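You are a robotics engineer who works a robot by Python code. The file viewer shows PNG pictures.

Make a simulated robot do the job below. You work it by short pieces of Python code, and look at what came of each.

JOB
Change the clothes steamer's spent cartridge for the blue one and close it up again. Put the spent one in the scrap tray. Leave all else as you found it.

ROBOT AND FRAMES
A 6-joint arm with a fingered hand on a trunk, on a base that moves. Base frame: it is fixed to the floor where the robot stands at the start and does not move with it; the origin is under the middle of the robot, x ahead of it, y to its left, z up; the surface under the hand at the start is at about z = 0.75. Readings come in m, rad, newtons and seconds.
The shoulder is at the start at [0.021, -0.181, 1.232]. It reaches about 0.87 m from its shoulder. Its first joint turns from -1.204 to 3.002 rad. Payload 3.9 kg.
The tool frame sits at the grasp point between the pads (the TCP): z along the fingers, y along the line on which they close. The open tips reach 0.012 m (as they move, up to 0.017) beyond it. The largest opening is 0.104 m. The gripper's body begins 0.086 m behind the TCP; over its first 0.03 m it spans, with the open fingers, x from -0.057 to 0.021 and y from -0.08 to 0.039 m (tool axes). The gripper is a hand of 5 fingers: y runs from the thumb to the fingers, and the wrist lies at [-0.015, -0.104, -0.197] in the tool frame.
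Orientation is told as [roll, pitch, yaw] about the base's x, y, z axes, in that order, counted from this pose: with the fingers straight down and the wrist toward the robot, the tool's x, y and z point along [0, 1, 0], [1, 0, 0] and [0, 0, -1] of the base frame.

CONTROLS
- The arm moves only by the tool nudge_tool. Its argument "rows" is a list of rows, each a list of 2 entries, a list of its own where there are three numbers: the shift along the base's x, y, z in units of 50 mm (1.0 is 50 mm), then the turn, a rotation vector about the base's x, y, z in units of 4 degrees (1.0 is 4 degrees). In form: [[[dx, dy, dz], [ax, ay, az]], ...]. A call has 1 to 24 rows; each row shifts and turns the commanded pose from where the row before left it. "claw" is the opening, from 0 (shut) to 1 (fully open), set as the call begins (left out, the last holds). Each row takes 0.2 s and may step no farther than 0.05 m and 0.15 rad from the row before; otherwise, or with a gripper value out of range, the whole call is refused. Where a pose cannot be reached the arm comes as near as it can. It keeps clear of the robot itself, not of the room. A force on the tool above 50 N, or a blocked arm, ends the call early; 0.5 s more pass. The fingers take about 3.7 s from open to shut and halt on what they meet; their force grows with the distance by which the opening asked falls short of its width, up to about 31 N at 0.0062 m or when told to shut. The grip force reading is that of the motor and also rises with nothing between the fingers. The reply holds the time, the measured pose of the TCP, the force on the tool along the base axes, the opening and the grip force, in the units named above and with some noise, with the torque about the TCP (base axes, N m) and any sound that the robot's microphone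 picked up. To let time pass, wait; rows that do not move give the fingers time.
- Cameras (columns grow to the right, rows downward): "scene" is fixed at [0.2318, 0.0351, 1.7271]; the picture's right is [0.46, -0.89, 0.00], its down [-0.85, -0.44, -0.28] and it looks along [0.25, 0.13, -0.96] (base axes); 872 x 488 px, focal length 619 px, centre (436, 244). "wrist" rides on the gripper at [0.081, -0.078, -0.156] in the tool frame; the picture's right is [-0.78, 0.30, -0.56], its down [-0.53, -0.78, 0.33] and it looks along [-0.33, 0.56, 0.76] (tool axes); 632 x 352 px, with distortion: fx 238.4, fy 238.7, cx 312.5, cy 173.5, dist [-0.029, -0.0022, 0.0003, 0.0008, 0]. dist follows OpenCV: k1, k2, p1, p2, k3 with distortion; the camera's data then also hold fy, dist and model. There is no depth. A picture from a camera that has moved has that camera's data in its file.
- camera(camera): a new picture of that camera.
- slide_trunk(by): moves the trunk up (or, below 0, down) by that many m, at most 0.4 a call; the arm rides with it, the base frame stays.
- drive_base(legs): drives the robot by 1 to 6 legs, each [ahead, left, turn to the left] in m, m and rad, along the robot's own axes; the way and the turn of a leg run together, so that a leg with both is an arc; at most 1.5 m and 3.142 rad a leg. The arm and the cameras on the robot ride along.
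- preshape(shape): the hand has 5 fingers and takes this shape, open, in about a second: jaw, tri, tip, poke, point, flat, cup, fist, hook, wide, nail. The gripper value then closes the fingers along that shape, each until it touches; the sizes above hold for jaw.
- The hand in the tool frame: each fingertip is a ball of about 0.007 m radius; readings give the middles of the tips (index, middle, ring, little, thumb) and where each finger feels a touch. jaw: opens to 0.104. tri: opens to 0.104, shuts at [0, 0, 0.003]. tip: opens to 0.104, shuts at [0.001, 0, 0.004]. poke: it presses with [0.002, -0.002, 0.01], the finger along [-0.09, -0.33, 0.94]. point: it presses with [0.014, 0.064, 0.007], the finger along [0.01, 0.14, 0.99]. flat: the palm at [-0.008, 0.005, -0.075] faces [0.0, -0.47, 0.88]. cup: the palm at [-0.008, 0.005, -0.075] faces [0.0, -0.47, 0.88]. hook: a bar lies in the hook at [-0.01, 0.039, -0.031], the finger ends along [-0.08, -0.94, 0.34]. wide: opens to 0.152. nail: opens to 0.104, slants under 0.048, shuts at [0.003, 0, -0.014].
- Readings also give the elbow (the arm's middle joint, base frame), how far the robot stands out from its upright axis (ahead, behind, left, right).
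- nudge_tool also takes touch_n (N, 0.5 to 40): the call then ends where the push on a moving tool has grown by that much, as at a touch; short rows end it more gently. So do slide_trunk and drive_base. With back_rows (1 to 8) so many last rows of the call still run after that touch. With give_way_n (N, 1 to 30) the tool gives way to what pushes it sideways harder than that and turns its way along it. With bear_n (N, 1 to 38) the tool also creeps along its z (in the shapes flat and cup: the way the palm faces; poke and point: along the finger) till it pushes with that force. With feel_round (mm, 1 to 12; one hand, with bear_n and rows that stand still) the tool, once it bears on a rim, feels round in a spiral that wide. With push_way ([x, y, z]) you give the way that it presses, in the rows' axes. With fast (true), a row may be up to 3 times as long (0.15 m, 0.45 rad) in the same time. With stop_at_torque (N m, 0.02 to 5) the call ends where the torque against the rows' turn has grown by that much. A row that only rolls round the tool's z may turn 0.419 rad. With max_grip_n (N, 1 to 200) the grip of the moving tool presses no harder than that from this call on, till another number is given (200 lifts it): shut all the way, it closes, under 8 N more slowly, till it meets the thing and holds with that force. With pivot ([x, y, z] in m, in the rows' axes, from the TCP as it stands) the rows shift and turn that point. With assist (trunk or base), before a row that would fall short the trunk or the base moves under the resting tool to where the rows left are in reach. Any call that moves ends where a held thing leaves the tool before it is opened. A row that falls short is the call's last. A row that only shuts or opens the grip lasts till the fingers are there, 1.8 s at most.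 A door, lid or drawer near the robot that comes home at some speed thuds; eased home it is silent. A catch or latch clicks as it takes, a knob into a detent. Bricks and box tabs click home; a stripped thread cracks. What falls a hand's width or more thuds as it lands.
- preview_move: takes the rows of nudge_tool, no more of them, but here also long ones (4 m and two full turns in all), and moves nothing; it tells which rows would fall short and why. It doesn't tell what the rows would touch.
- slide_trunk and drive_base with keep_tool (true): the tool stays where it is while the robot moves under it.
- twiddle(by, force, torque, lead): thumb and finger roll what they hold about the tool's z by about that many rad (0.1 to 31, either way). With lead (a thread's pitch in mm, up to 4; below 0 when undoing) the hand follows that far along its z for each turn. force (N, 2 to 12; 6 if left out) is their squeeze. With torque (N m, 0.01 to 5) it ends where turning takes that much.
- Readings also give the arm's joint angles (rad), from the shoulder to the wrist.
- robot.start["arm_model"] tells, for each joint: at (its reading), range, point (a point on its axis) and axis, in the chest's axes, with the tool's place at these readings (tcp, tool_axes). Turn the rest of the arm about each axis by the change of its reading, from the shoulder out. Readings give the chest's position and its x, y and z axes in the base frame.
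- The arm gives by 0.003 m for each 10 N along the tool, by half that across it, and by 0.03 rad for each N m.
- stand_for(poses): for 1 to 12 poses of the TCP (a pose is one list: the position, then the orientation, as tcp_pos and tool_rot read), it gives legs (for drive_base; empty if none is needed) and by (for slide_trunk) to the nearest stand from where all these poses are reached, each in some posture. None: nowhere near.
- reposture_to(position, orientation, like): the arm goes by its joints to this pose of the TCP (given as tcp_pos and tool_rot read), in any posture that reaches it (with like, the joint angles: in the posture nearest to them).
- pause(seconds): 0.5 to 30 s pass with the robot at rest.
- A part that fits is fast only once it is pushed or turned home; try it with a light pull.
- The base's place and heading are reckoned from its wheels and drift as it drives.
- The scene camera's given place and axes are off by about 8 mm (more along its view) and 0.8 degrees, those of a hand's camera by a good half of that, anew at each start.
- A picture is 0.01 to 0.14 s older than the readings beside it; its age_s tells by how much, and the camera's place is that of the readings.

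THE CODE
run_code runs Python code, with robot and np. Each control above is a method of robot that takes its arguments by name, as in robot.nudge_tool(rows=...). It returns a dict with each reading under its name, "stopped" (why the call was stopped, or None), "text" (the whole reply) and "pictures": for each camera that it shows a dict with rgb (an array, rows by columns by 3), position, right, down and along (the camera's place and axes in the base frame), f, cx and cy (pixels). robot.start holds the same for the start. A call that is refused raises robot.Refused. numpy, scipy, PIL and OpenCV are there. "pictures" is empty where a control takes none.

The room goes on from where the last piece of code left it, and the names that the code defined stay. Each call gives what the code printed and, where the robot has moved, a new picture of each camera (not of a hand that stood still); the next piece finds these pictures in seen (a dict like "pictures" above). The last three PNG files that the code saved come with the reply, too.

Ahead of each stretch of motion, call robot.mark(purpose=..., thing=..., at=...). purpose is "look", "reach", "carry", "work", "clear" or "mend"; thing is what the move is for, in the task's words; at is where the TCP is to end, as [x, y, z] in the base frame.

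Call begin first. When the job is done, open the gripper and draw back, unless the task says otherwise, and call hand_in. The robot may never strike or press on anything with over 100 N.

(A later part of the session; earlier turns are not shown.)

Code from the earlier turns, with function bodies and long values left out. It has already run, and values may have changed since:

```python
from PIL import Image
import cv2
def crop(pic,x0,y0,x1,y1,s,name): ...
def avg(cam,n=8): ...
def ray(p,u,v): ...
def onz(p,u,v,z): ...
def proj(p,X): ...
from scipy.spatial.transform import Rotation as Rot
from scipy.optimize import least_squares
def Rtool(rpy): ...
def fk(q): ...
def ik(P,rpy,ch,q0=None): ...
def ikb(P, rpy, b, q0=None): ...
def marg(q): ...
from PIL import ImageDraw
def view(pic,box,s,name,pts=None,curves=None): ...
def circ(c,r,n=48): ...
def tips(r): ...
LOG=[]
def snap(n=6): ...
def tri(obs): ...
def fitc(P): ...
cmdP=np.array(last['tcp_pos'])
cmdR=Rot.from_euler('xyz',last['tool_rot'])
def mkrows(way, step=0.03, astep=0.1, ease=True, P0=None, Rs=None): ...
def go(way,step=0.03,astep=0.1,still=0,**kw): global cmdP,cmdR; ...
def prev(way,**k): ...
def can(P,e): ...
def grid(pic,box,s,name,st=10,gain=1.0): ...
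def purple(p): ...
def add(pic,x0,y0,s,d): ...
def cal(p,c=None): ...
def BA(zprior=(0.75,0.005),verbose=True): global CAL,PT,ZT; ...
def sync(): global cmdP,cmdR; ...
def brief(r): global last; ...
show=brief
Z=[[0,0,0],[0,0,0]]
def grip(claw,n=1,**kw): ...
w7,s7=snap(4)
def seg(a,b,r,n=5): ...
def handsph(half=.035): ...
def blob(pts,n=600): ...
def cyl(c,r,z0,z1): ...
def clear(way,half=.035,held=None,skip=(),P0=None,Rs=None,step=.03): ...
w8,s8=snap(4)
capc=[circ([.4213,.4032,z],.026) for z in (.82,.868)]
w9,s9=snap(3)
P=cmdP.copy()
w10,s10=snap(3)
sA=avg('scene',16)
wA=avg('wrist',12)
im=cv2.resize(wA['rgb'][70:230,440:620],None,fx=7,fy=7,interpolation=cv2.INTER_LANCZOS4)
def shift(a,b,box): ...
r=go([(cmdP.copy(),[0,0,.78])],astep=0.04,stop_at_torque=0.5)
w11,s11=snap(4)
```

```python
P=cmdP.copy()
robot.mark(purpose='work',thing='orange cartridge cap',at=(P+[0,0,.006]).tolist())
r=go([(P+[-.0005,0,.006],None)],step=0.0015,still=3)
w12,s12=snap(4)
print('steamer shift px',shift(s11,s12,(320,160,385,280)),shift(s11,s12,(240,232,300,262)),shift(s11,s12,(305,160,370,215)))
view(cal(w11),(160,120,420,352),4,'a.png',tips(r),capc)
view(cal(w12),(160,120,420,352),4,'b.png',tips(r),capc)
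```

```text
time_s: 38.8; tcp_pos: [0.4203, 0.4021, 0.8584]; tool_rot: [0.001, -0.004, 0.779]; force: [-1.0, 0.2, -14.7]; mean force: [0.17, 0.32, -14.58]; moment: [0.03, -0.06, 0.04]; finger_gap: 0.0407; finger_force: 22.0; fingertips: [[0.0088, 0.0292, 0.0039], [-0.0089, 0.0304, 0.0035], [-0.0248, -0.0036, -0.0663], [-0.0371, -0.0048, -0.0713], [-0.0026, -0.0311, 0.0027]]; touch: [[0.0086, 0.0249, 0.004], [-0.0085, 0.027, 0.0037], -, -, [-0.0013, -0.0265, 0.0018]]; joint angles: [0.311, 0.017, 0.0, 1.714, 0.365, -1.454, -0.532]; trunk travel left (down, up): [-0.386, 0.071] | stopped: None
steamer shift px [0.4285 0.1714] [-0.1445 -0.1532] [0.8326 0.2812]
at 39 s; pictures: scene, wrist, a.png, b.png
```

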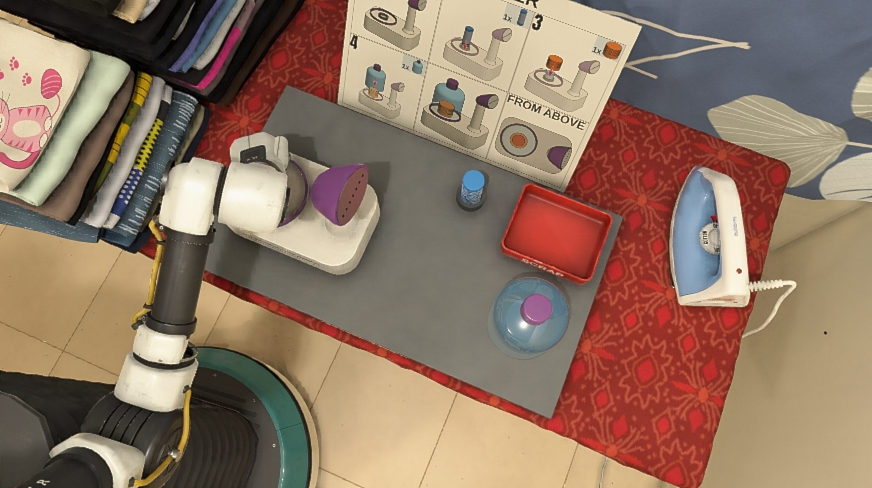

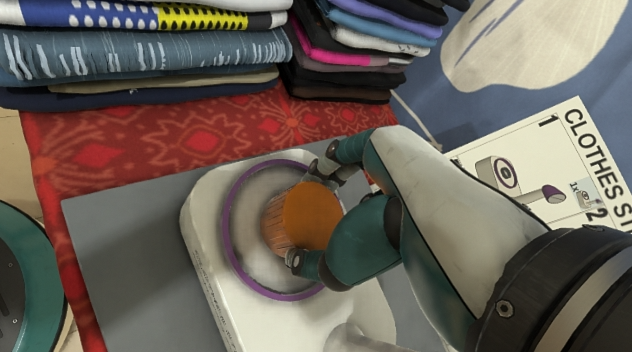

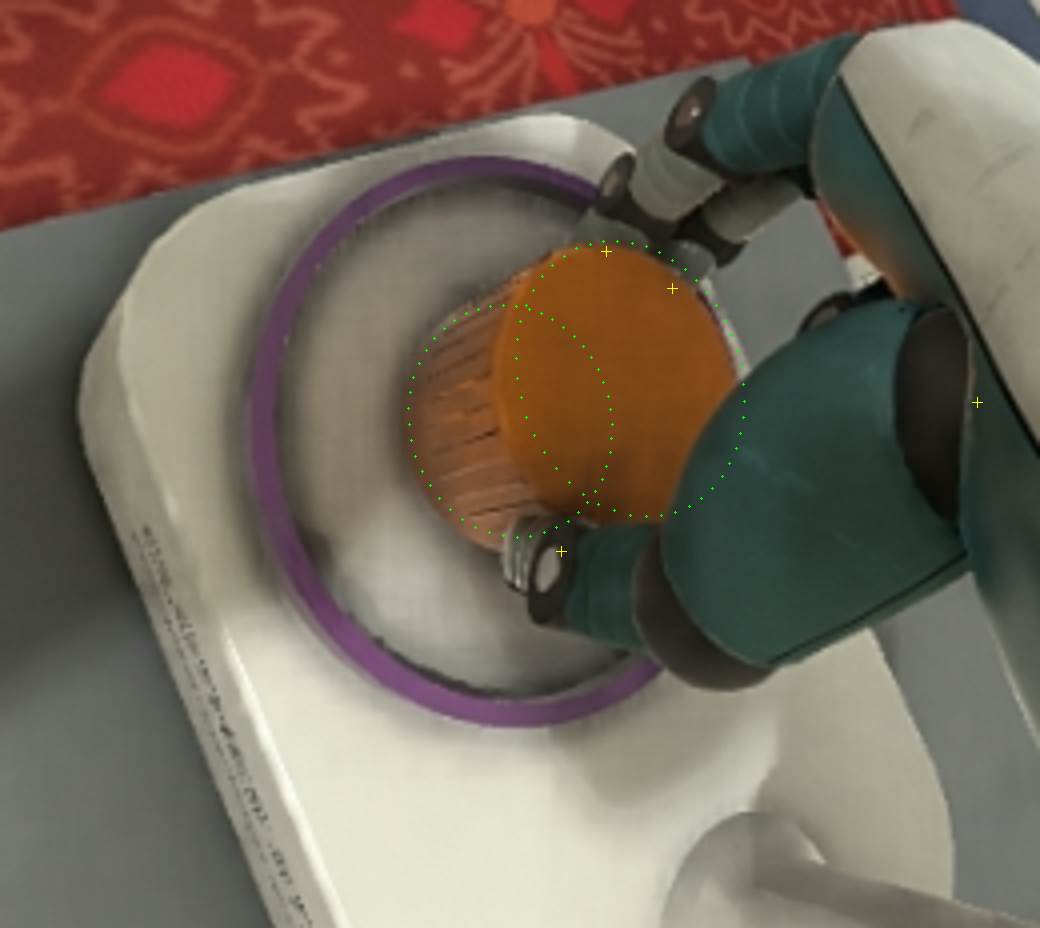

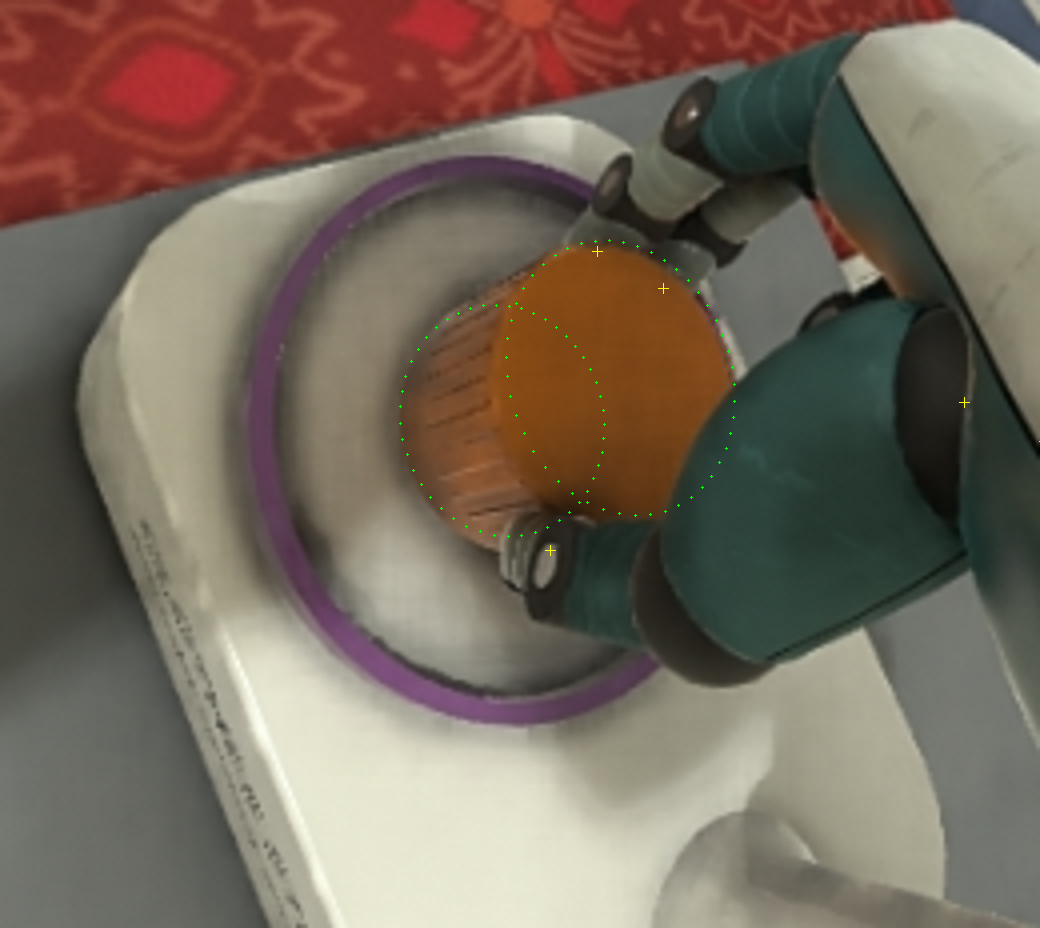

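```python
PC=cmdP+[0,0,-.0063]
robot.mark(purpose='work',thing='orange cartridge cap',at=PC.tolist())
r=go([(PC,None),(PC,[0,0,.95])],step=0.003,astep=0.04,stop_at_torque=0.4,still=2)
w13,s13=snap(4)
print('steamer shift px',shift(s11,s13,(335,160,385,280)))
view(cal(s13),(170,110,400,290),4,'b.png',None,capc)
```

```text
time_s: 40.9; tcp_pos: [0.4213, 0.4019, 0.8562]; tool_rot: [0.0, -0.003, 0.948]; force: [-0.3, 1.7, -1.9]; mean force: [0.38, 0.6, -1.78]; moment: [-0.03, 0.0, -0.01]; finger_gap: 0.0417; finger_force: 22.4; fingertips: [[0.0079, 0.0297, 0.0043], [-0.0089, 0.0304, 0.0035], [-0.0248, -0.0036, -0.0663], [-0.0371, -0.0048, -0.0713], [0.0017, -0.0312, 0.0031]]; touch: [[0.008, 0.0257, 0.004], [-0.0089, 0.0261, 0.0041], -, -, [0.0024, -0.0262, 0.0021]]; joint angles: [0.347, 0.061, 0.0, 1.663, 0.49, -1.497, -0.679]; trunk travel left (down, up): [-0.386, 0.071] | stopped: None
steamer shift px [ 0.0861 -0.0908]
at 41 s; pictures: scene, wrist, b.png
```

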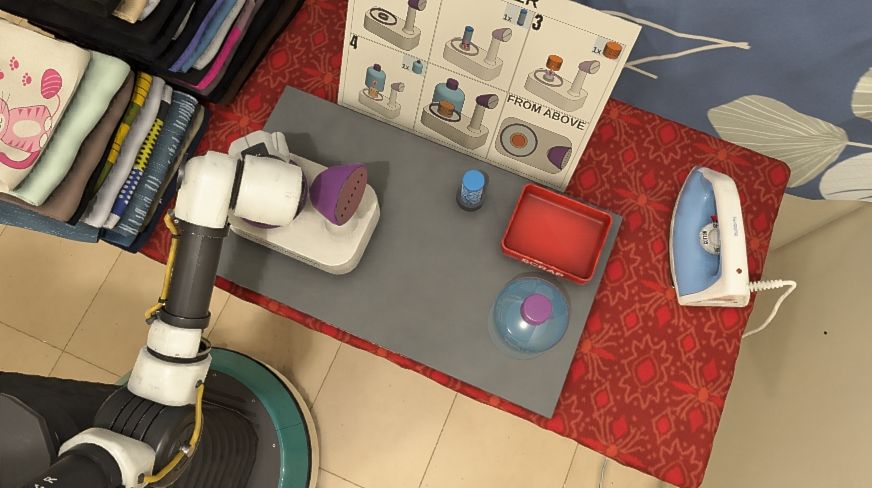

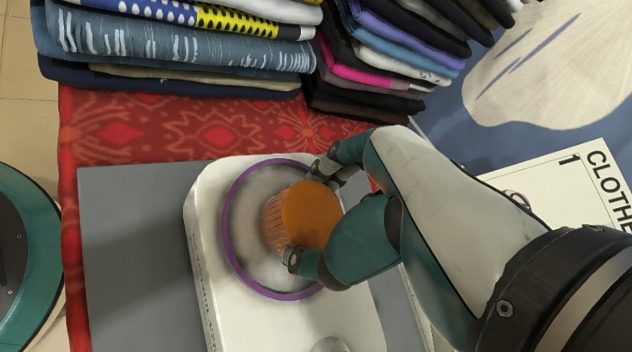

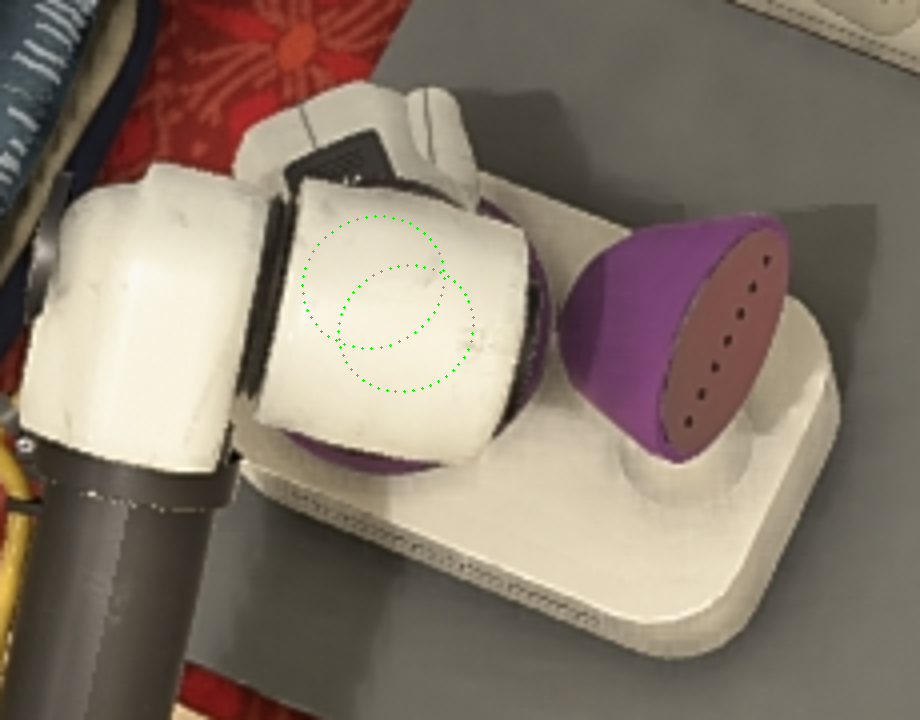

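```python
robot.mark(purpose='work',thing='orange cartridge cap',at=PC.tolist())
r=grip(0.57)
w14,s14=snap(4)
r=go([(PC+[0,0,-.0006],[0,0,.23])],astep=0.14)
w15,s15=snap(4)
r=grip(0,n=2,max_grip_n=16)
r=go([(PC+[0,0,.001],[0,0,.95])],astep=0.07,stop_at_torque=0.35,still=3)
w16,s16=snap(4)
print('steamer shift px',shift(s11,s16,(335,160,385,280)))
view(cal(w15),(200,130,400,330),5,'a.png',None,capc)
view(cal(w16),(200,130,400,330),5,'b.png',None,capc)
```

```text
time_s: 42.2; tcp_pos: [0.4212, 0.4015, 0.8565]; tool_rot: [0.0, -0.005, 0.948]; force: [0.4, 1.4, 0.0]; mean force: [-0.07, 0.25, -0.45]; moment: [-0.03, 0.01, -0.01]; finger_gap: 0.061; finger_force: 0.0; fingertips: [[0.0091, 0.0375, 0.0039], [-0.0087, 0.0369, 0.0035], [-0.0247, -0.0064, -0.0564], [-0.036, -0.0081, -0.0631], [0.0, -0.0378, 0.0033]]; joint angles: [0.347, 0.061, 0.0, 1.663, 0.492, -1.497, -0.677]; trunk travel left (down, up): [-0.386, 0.071] | stopped: None
time_s: 44.3; tcp_pos: [0.4195, 0.4028, 0.8572]; tool_rot: [-0.001, -0.003, 0.228]; force: [-1.3, -0.3, -0.3]; moment: [-0.03, 0.01, 0.02]; finger_gap: 0.0611; finger_force: 0.0; fingertips: [[0.0091, 0.0375, 0.0039], [-0.0087, 0.0369, 0.0035], [-0.0243, -0.0075, -0.0563], [-0.0367, -0.0081, -0.0621], [0.0, -0.0378, 0.0033]]; joint angles: [0.246, -0.159, 0.0, 1.721, -0.126, -1.302, -0.066]; trunk travel left (down, up): [-0.386, 0.071] | stopped: None
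time_s: 46.0; tcp_pos: [0.4214, 0.4024, 0.8562]; tool_rot: [-0.003, -0.003, 0.228]; force: [1.4, -0.1, 0.2]; mean force: [1.32, 0.23, -0.05]; moment: [0.0, 0.0, -0.03]; finger_gap: 0.0445; finger_force: 15.7; fingertips: [[0.0094, 0.031, 0.0037], [-0.0078, 0.0297, 0.0042], [-0.0247, -0.0063, -0.0621], [-0.0362, -0.0076, -0.0668], [0.0, -0.0311, 0.0031]]; touch: [[0.0087, 0.0262, 0.0036], [-0.008, 0.0255, 0.0038], -, -, [-0.0001, -0.0256, 0.0031]]; joint angles: [0.248, -0.159, 0.0, 1.721, -0.126, -1.302, -0.066]; trunk travel left (down, up): [-0.386, 0.071] | stopped: None
time_s: 49.1; tcp_pos: [0.4209, 0.4037, 0.8581]; tool_rot: [0.001, -0.005, 0.945]; force: [1.1, 2.9, -2.7]; mean force: [1.18, 1.16, -2.38]; moment: [0.0, -0.02, -0.04]; finger_gap: 0.044; finger_force: 15.9; fingertips: [[0.009, 0.0304, 0.0044], [-0.0078, 0.0297, 0.0042], [-0.0253, -0.0041, -0.0656], [-0.0368, -0.0061, -0.0711], [0.0, -0.0311, 0.0031]]; touch: [[0.0088, 0.0262, 0.0041], [-0.0074, 0.0255, 0.0046], -, -, [-0.0004, -0.0258, 0.0024]]; joint angles: [0.346, 0.059, 0.0, 1.669, 0.489, -1.501, -0.675]; trunk travel left (down, up): [-0.386, 0.071] | stopped: None
steamer shift px [ 0.0801 -0.0768]
at 49 s; pictures: scene, wrist, a.png, b.png
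```

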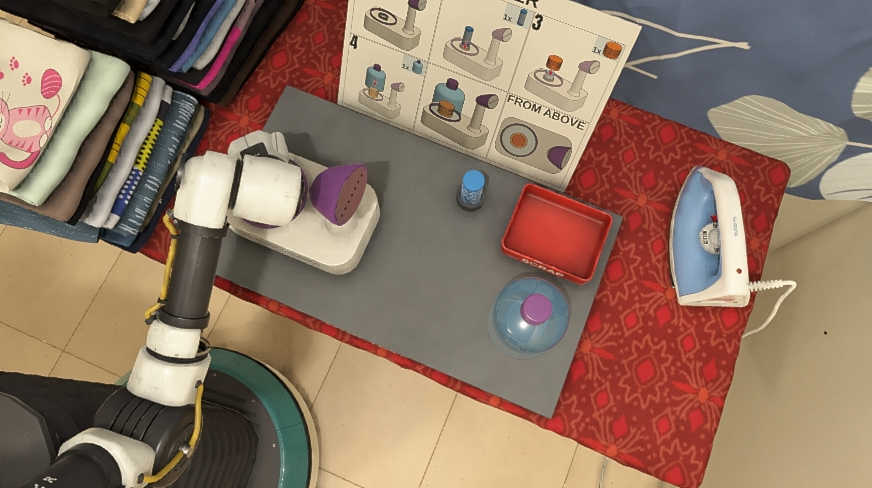

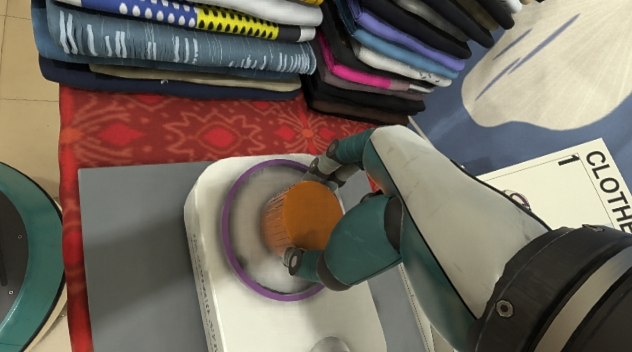

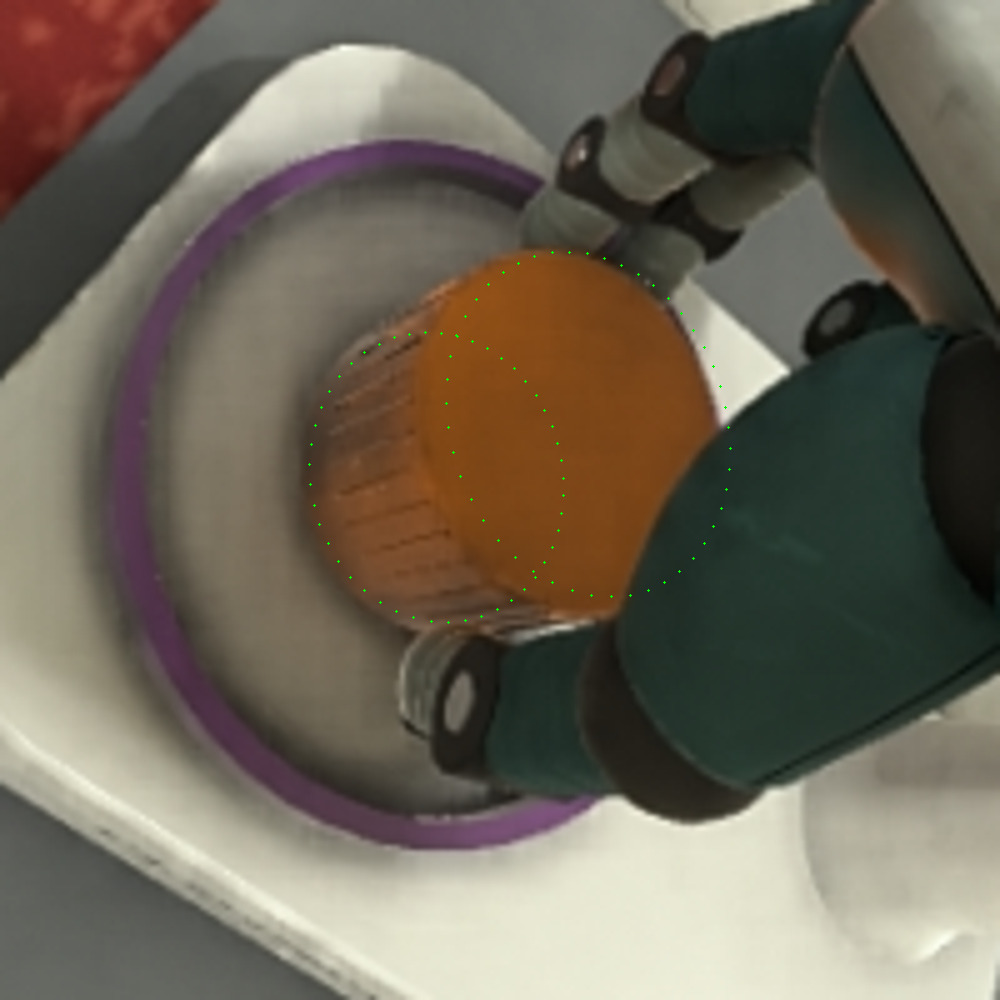

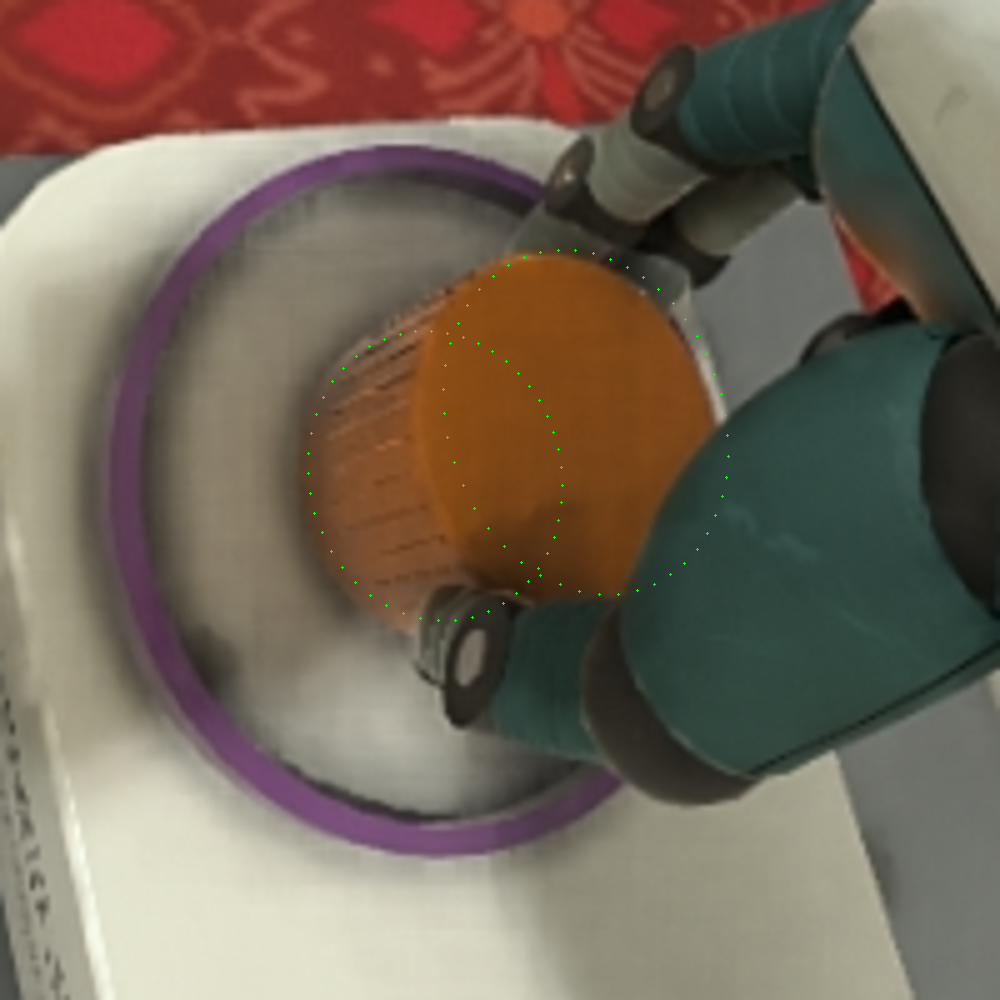

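```python
from scipy.ndimage import map_coordinates, gaussian_filter1d
def edges(pic,feat,c,r,angs,span=0.003,sign=-1):
    out=[]
    for a in angs:
        rr=np.linspace(r-span,r+span,41); P=np.array(c)+np.outer(rr,[np.cos(a),np.sin(a),0]); uv=proj(pic,P)
        v=map_coordinates(feat,[uv[:,1]-.5,uv[:,0]-.5],order=3); g=sign*np.gradient(gaussian_filter1d(v,2)); i=np.argmax(g[3:-3])+3
        w=np.clip(g-0.5*g[i],0,None)*(np.abs(np.arange(41)-i)<9)
        if w.sum()>0: out.append((w@uv)/w.sum())
    return np.array(out)
# camera fixed to a nominal tool pose, so that pose noise does not enter
ref=cal(w15)
def meas(w,dbg=None):
    p=dict(ref); p['rgb']=w['rgb']; a=w['rgb'].astype(float); s=a.sum(2)+1
    fo=(a[...,0]-a[...,2])/s; fp=(a[...,0]+a[...,2]-2*a[...,1])/s
    er=edges(p,fp,[.4195,.4042,.826],.0595,np.radians(np.arange(55,205,4)),.004)
    el=edges(p,fo,[.4195,.4042,.865],.027,np.radians(np.arange(95,160,3)),.003)
    eb=edges(p,fo,[.4195,.4042,.865],.027,np.radians(np.arange(-40,50,3)),.003)
    R_=fitc([onz(p,*e,.826) for e in er]); C_=fitc([onz(p,*e,.865) for e in np.r_[el,eb]])
    if dbg:
        im=Image.fromarray(w['rgb']).crop((200,130,400,330)).resize((1000,1000),Image.BICUBIC); d=ImageDraw.Draw(im)
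        for u,v in np.r_[er,el,eb]: x,y=(u-200)*5,(v-130)*5; d.ellipse([x-1,y-1,x+1,y+1],fill=(0,255,0))
        im.save(dbg)
    dv=np.array([.42,.404,.865])-p['position']; h=dv[:2]/np.linalg.norm(dv[:2]); t=np.linalg.norm(dv[:2])/-dv[2]
    dd=C_[0]-R_[0]
    return 'ring',R_[0],round(R_[1],5),round(R_[2],5),'cap',C_[0],round(C_[1],5),round(C_[2],5),'rise mm',round(1000*dd@h/t,2),'side',round(1000*(dd[0]*h[1]-dd[1]*h[0]),2)
for n,w in dict(w9=w9,w10=w10,wA=wA,w11=w11,w12=w12,w13=w13,w14=w14,w15=w15,w16=w16).items(): print(n,*meas(w,'a.png'))
```

```text
w9 ring [0.4227 0.4024] 0.0615 0.00027 cap [0.4198 0.404 ] 0.02827 0.00059 rise mm -4.33 side 0.29
w10 ring [0.4225 0.4027] 0.06141 0.00023 cap [0.4195 0.404 ] 0.02835 0.00063 rise mm -4.29 side 0.52
wA ring [0.4226 0.4027] 0.06145 0.00019 cap [0.4196 0.404 ] 0.02833 0.00066 rise mm -4.31 side 0.48
w11 ring [0.422  0.4015] 0.06159 0.00011 cap [0.4195 0.4036] 0.0281 0.00081 rise mm -4.19 side -0.43
w12 ring [0.4218 0.4021] 0.06137 0.0001 cap [0.4189 0.404 ] 0.028 0.0006 rise mm -4.58 side -0.06
w13 ring [0.4218 0.4029] 0.0615 0.00011 cap [0.4196 0.4051] 0.02784 0.0008 rise mm -4.04 side -0.67
w14 ring [0.422  0.4032] 0.06132 0.00011 cap [0.42   0.4055] 0.02772 0.00077 rise mm -3.9 side -0.82
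w15 ring [0.4225 0.4026] 0.06119 0.00017 cap [0.42   0.4047] 0.02785 0.00066 rise mm -4.36 side -0.46
w16 ring [0.4215 0.4023] 0.06121 0.00011 cap [0.4198 0.405 ] 0.02724 0.00085 rise mm -3.73 side -1.29
at 49 s; pictures: a.png
```

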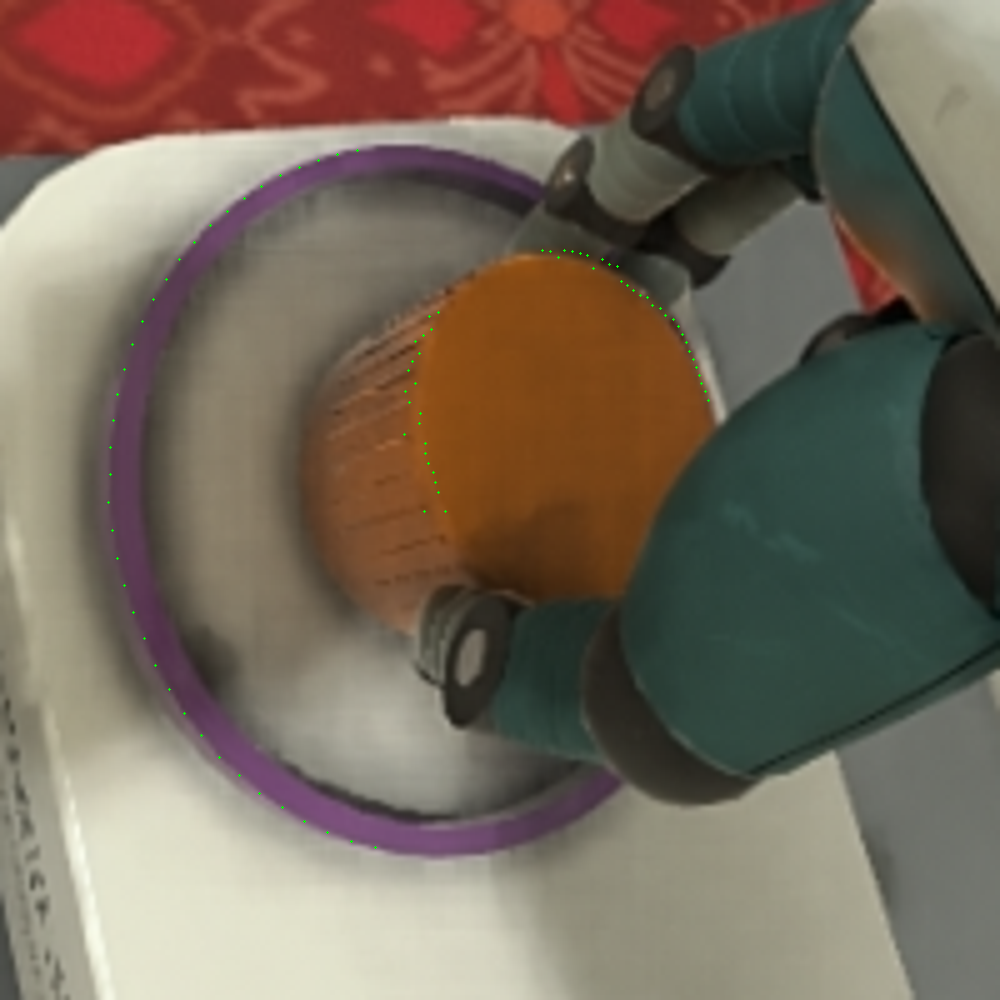

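```python
def meas2(w):
    p=dict(ref); a=w['rgb'].astype(float)
    er=edges(p,a[...,1],[.422,.4025,.826],.0612,np.radians(np.arange(50,205,2)),.002,sign=1)
    eb=edges(p,a[...,2],[.4198,.405,.865],.0275,np.radians(np.arange(-42,-5,1.5)),.0015,sign=1)
    et=edges(p,a[...,0]-a[...,2],[.4198,.405,.865],.0275,np.radians(np.arange(-42,70,2)),.002,sign=-1)
    Pr=np.array([onz(p,*e,.826) for e in er])
    # ring with fixed radius, free x,y,z
    def f(x): return np.linalg.norm(np.array([onz(p,*e,x[2]) for e in er])[:,:2]-x[:2],axis=1)-.0612
    s=least_squares(f,[.422,.4025,.826],loss='soft_l1',f_scale=.0002); c=s.x
    o=[]
    for E in (eb,et):
        def g(x): return np.linalg.norm(np.array([onz(p,*e,c[2]+x[0]) for e in E])[:,:2]-c[:2],axis=1)-.0272
        t=least_squares(g,[.036],loss='soft_l1',f_scale=.0002); o+=[round(t.x[0]*1000,2),round(np.std(t.fun)*1000,2)]
    return c,round(np.std(s.fun)*1000,2),o
for n,w in dict(w9=w9,w10=w10,wA=wA,w11=w11,w12=w12,w13=w13,w14=w14,w15=w15,w16=w16).items(): print(n,*meas2(w))
for bx in [(215,165,250,290),(250,152,300,172),(250,285,315,305),(332,188,346,214),(300,176,325,188),(258,200,280,255)]: print(bx,shift(w13,w16,bx),shift(w14,w16,bx))
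im=Image.new('RGB',(1400,1100))
for i,w in enumerate((wA,w13,w14,w16)):
    g=np.clip(255*(w['rgb']/255.)**.7,0,255).astype(np.uint8)
    im.paste(Image.fromarray(g).crop((235,170,375,280)).resize((700,550),Image.LANCZOS),(i%2*700,i//2*550))
im.save('a.png')
```

```text
w9 [0.4217 0.4029 0.8285] 0.74 [np.float64(34.43), np.float64(0.55), np.float64(35.21), np.float64(0.33)]
w10 [0.4217 0.4031 0.8282] 0.69 [np.float64(35.47), np.float64(0.73), np.float64(35.16), np.float64(0.32)]
wA [0.4217 0.4032 0.828 ] 0.71 [np.float64(35.62), np.float64(0.73), np.float64(35.29), np.float64(0.3)]
w11 [0.4211 0.4021 0.8286] 0.49 [np.float64(35.05), np.float64(0.77), np.float64(35.07), np.float64(0.52)]
w12 [0.4212 0.4024 0.828 ] 0.38 [np.float64(35.74), np.float64(0.54), np.float64(34.68), np.float64(0.46)]
w13 [0.4211 0.4034 0.8284] 0.17 [np.float64(36.01), np.float64(0.4), np.float64(34.94), np.float64(0.39)]
w14 [0.4215 0.4035 0.828 ] 0.2 [np.float64(36.05), np.float64(0.38), np.float64(35.01), np.float64(0.42)]
w15 [0.4222 0.4028 0.8272] 0.65 [np.float64(35.94), np.float64(0.56), np.float64(35.49), np.float64(0.36)]
w16 [0.4211 0.4025 0.8276] 0.23 [np.float64(36.2), np.float64(0.39), np.float64(35.26), np.float64(0.51)]
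(215, 165, 250, 290) [0.673  0.4415] [0.4335 0.6608]
(250, 152, 300, 172) [0.2396 1.0123] [0.4762 1.1403]
(250, 285, 315, 305) [0.1176 0.2486] [0.4447 1.0842]
(332, 188, 346, 214) [-0.5417 -0.7134] [-0.0071  0.9258]
(300, 176, 325, 188) [0.6833 0.0779] [8.1276 3.109 ]
(258, 200, 280, 255) [-0.0741  0.2717] [-0.0942  1.4156]
at 49 s; pictures: a.png
```

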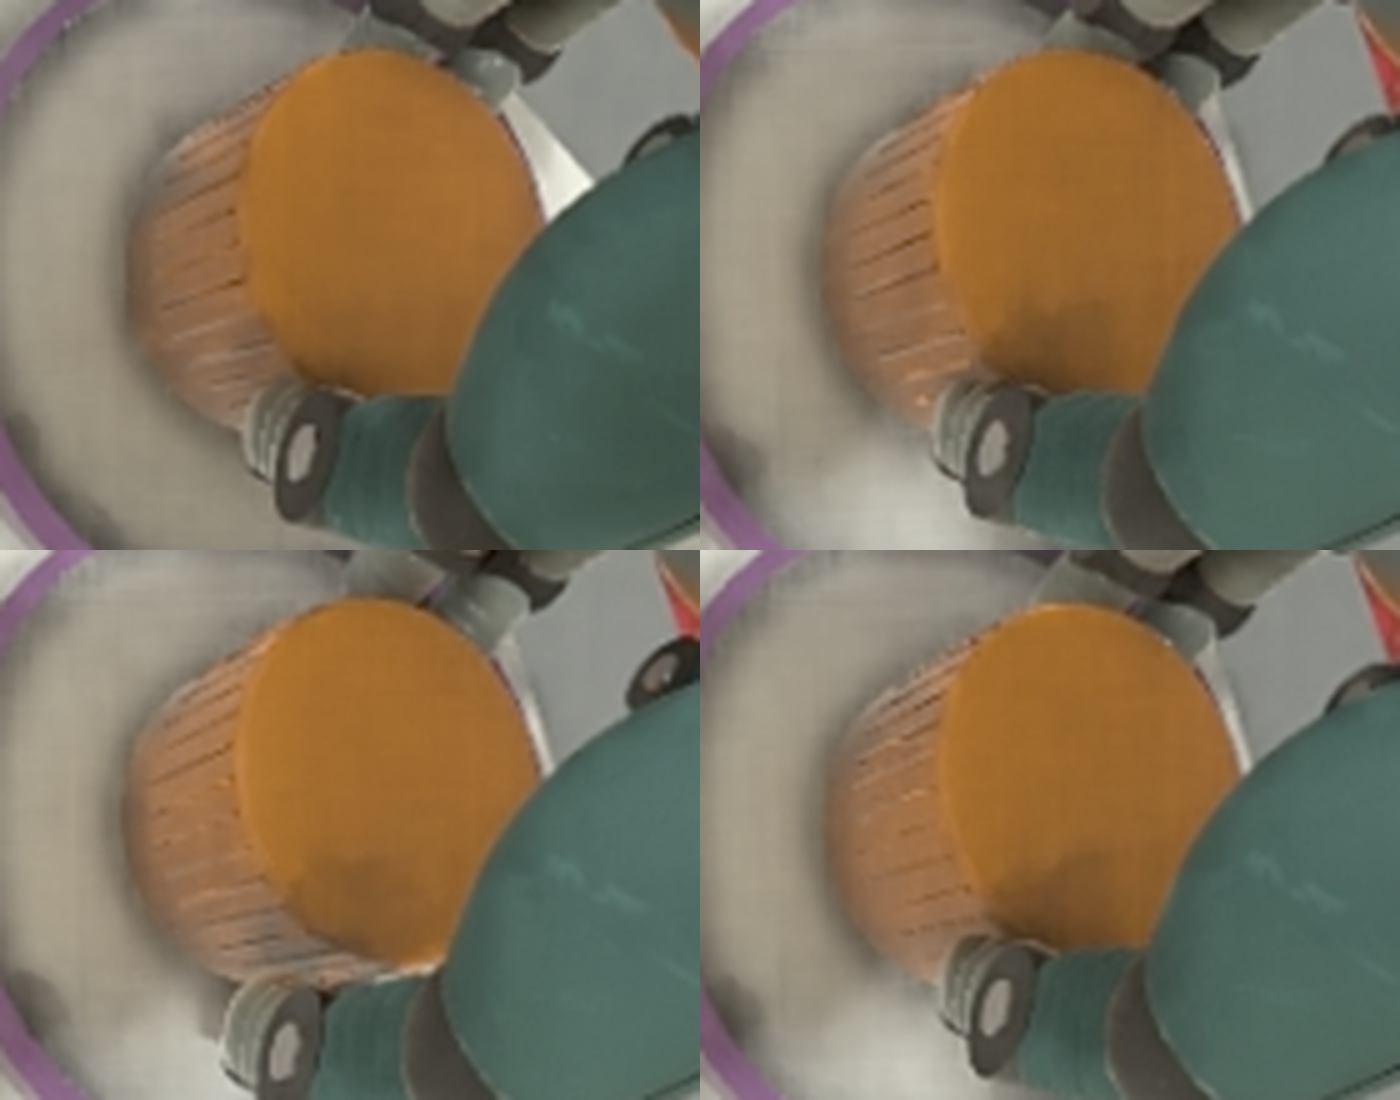

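```python
def go(way,step=0.03,astep=0.1,still=0,pre=0,**kw):
    global cmdP,cmdR
    rows,Q=mkrows(way,step,astep); rows=[Z]*pre+rows+[Z]*still
    r=robot.nudge_tool(rows=rows,**kw)
    if r['stopped']: cmdP=np.array(r['tcp_pos']); cmdR=Rot.from_euler('xyz',r['tool_rot'])
    else: cmdP=Q[:3]; cmdR=Rot.from_euler('xyz',Q[3:])
    show(r); return r
def brief(r):
    global last
    last=r; LOG.append(r)
    skip=('shape','elbow','robot x','stands out','chest','joints allow','at ','fingertips','trunk','joint angles','stopped in')
    print('; '.join(l for l in r['text'].split('\n') if not l.startswith(skip)),'| stopped:',r['stopped'])
show=brief
robot.mark(purpose='work',thing='orange cartridge cap',at=PC.tolist())
PC=PC+[.0002,.0003,0]
def undo_stroke():
    go([(PC+[0,0,-.0003],[0,0,.23])],astep=0.14,pre=2,claw=0.55)
    grip(0,n=1,max_grip_n=16)
    return go([(PC+[0,0,.0017],[0,0,.95])],astep=0.1,stop_at_torque=0.35,still=2)
r=undo_stroke()
w17,s17=snap(4)
print(*meas2(w17)); print('steamer shift px',shift(s11,s17,(335,160,385,280)))
```

```text
time_s: 52.0; tcp_pos: [0.419, 0.4021, 0.8572]; tool_rot: [0.003, -0.006, 0.225]; force: [-0.5, -0.4, 0.4]; moment: [0.0, 0.01, -0.04]; finger_gap: 0.0583; finger_force: 0.0 | stopped: None
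time_s: 53.3; tcp_pos: [0.4195, 0.4026, 0.857]; tool_rot: [0.003, -0.004, 0.227]; force: [0.8, 0.4, -0.8]; mean force: [0.8, 0.27, 0.02]; moment: [-0.04, 0.01, 0.01]; finger_gap: 0.0454; finger_force: 15.8; touch: [[0.0086, 0.027, 0.0041], [-0.0082, 0.0252, 0.0042], -, -, [0.0002, -0.0258, 0.004]] | stopped: None
time_s: 55.7; tcp_pos: [0.4212, 0.4033, 0.857]; tool_rot: [0.002, -0.003, 0.943]; force: [1.2, 0.4, -1.8]; mean force: [1.59, 0.9, -2.03]; moment: [0.02, -0.03, 0.0]; finger_gap: 0.045; finger_force: 16.3; touch: [[0.0083, 0.0257, 0.0041], [-0.0092, 0.0251, 0.0035], -, -, [-0.001, -0.0267, 0.0037]] | stopped: None
[0.421  0.4026 0.8278] 0.13 [np.float64(36.14), np.float64(0.5), np.float64(35.76), np.float64(0.45)]
steamer shift px [ 0.0954 -0.0861]
at 56 s; pictures: scene, wrist
```

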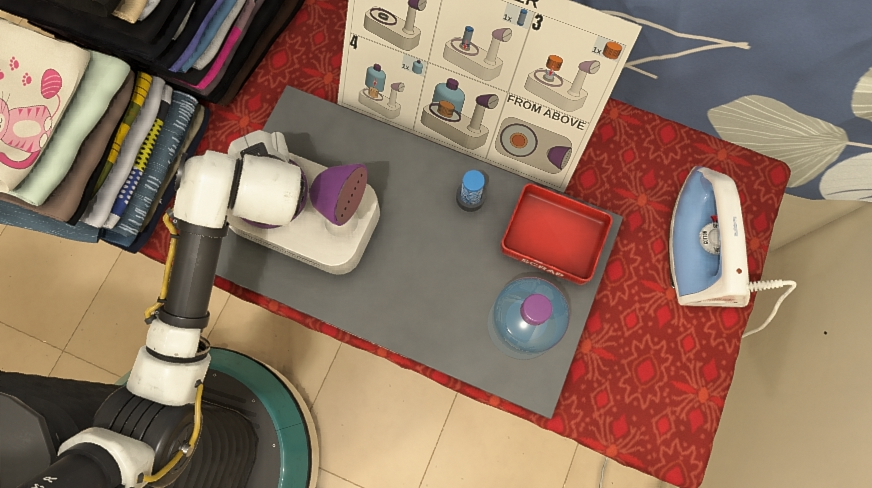

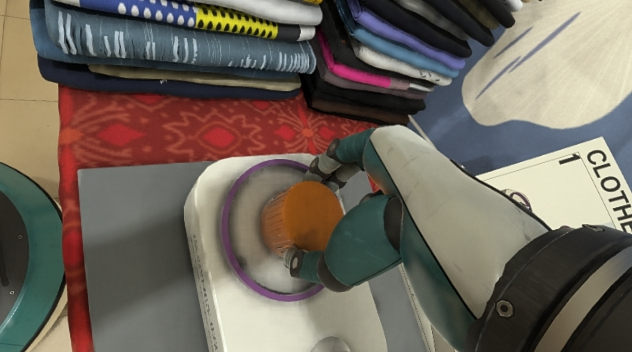

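```python
robot.mark(purpose='work',thing='orange cartridge cap',at=PC.tolist())
r=go([(PC+[0.0003,0.0002,-.001],[0,0,.32])],astep=0.14,pre=2,claw=0.75)
r=robot.preshape(shape='tip'); show(r); print(r['fingertips'])
r=robot.twiddle(by=-0.7,lead=-3,force=6); print(r['text']); last=r
w18,s18=snap(4)
print(*meas2(w18)); print('steamer shift px',shift(s11,s18,(335,160,385,280)))
view(cal(w18),(200,130,400,330),4,'b.png',tips(r),capc)
```

```text
time_s: 59.3; tcp_pos: [0.4196, 0.4045, 0.8562]; tool_rot: [-0.001, -0.001, 0.321]; force: [0.3, 0.5, -0.5]; moment: [-0.01, 0.03, 0.0]; finger_gap: 0.0793; finger_force: 0.1 | stopped: None
time_s: 60.2; tcp_pos: [0.4177, 0.4026, 0.8474]; tool_rot: [0.005, 0.014, 0.322]; force: [-0.7, -3.2, -16.5]; moment: [0.2, 0.18, 0.1]; finger_gap: 0.0898; finger_force: 0.0; touch: [-, [-0.0059, -0.004, -0.0241], -, -, [0.0038, -0.051, -0.022]] | stopped: None
[[0.0004, 0.0577, 0.0015], [-0.0104, 0.002, -0.0267], [-0.0251, -0.0067, -0.056], [-0.0364, -0.0082, -0.0618], [0.0007, -0.0619, 0.0007]]
time_s: 68.9
tcp_pos: [0.4345, 0.4083, 0.8319]
tool_rot: [0.079, 0.207, 0.351]
force: [1.4, 1.4, -1.0]
mean force: [1.02, 1.13, 0.57]
moment: [0.07, -0.05, -0.03]
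finger_gap: 0.0978
finger_force: 4.7
shape: tip
fingertips: [[-0.0017, 0.0592, 0.0018], [-0.0092, 0.0, -0.0307], [-0.0255, -0.0062, -0.0626], [-0.0367, -0.0055, -0.0679], [-0.0002, -0.0649, -0.0018]]
touch: [[-0.0002, 0.0527, -0.0035], [-0.0054, -0.0064, -0.031], -, -, [0.0031, -0.0525, -0.0243]]
joint angles: [0.426, -0.077, 0.0, 1.459, 0.056, -1.447, -0.113]
elbow: [0.0782, 0.3592, 0.9932]
trunk travel left (down, up): [-0.386, 0.071]
robot x, y, heading: [-0.1218, 0.4789, 0.185]
stands out: [0.598, 0.292, 0.284, 0.284]
chest position: [-0.1425, 0.4744, 1.2824]
chest axes: [[0.9828, 0.184, -0.0159], [-0.184, 0.9829, 0.0017], [0.0159, 0.0013, 0.9999]]
fingers rolled: 0.0
strokes: 0
stopped: the jaws are shut, and hold nothing
[0.4214 0.4028 0.8309] 1.23 [np.float64(31.47), np.float64(1.04), np.float64(32.17), np.float64(1.09)]
steamer shift px [-5.7959 -2.0074]
at 74 s; pictures: scene, wrist, b.png
```

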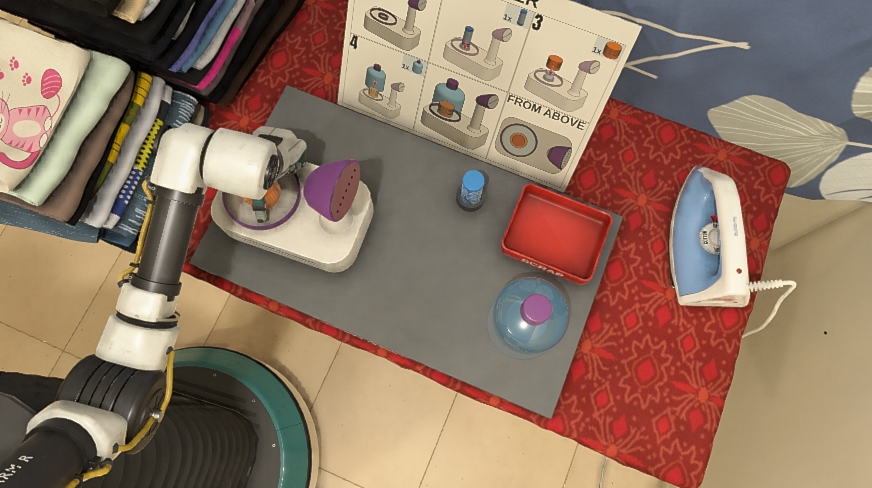

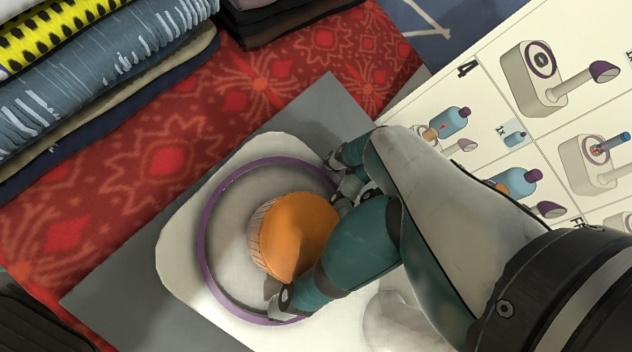

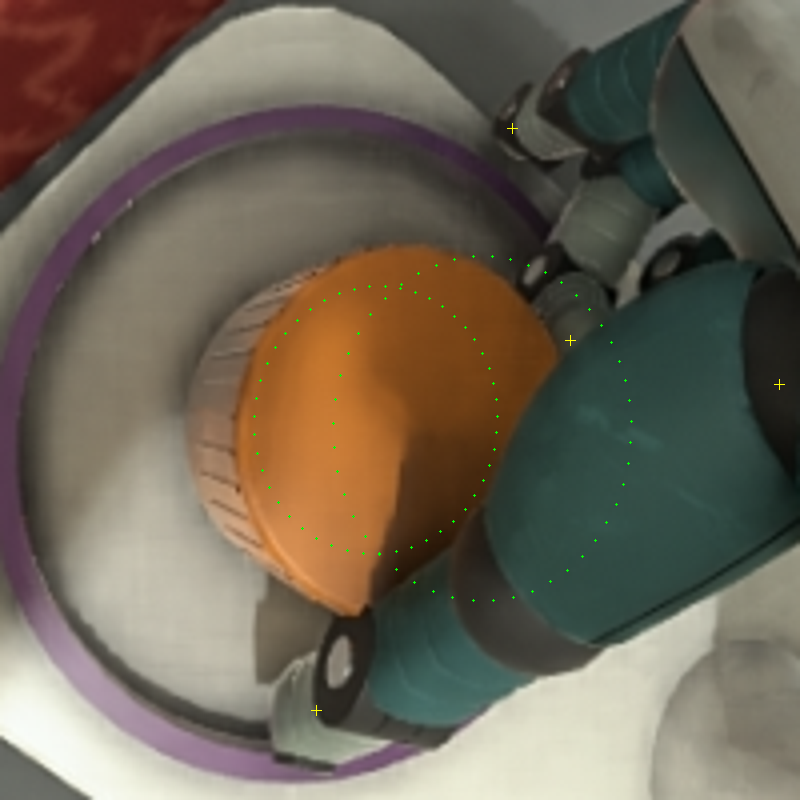

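```python
r=robot.pause(seconds=0.5); print(r['text']); last=r
w19,s19=snap(1)
print(tips(r))
view(cal(s19),(180,100,400,300),5,'a.png',tips(r),[circ([.4205,.403,.827],.0612)])
view(cal(s7),(180,100,400,300),5,'c.png',None,[circ([.4205,.403,.827],.0612)])
view(cal(w19),(140,110,440,352),4,'b.png',tips(r),[circ([.4205,.403,.827],.0612)])
for bx in [(305,160,370,215),(315,240,375,280),(235,232,300,262)]: print(shift(s11,s19,bx))
```

```text
time_s: 76.6
tcp_pos: [0.4344, 0.4083, 0.8319]
tool_rot: [0.079, 0.209, 0.351]
force: [1.9, 0.8, -0.7]
mean force: [1.35, 0.79, -0.4]
moment: [0.06, 0.0, 0.0]
finger_gap: 0.0979
finger_force: 5.0
shape: tip
fingertips: [[-0.0017, 0.0592, 0.0018], [-0.0092, 0.0, -0.0307], [-0.0256, -0.006, -0.06], [-0.0365, -0.0062, -0.0661], [-0.0002, -0.0649, -0.0018]]
touch: [[0.0006, 0.0523, -0.0039], [-0.0048, -0.007, -0.031], -, -, [0.0025, -0.0524, -0.0234]]
joint angles: [0.426, -0.077, 0.0, 1.459, 0.056, -1.447, -0.113]
elbow: [0.0782, 0.3592, 0.9932]
trunk travel left (down, up): [-0.386, 0.071]
robot x, y, heading: [-0.1218, 0.4789, 0.185]
stands out: [0.598, 0.292, 0.284, 0.284]
chest position: [-0.1426, 0.4744, 1.2824]
chest axes: [[0.9828, 0.184, -0.0159], [-0.184, 0.9829, 0.0017], [0.0159, 0.0013, 0.9999]]
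[[0.4889 0.4266 0.8177]
 [0.4442 0.3995 0.8611]
 [0.4506 0.382  0.8897]
 [0.4553 0.3716 0.8948]
 [0.3752 0.3863 0.8471]]
[-5.7427 -1.764 ]
[-4.294  -2.1687]
[2.3304 3.5707]
at 78 s; pictures: scene, wrist, a.png, c.png, b.png
```

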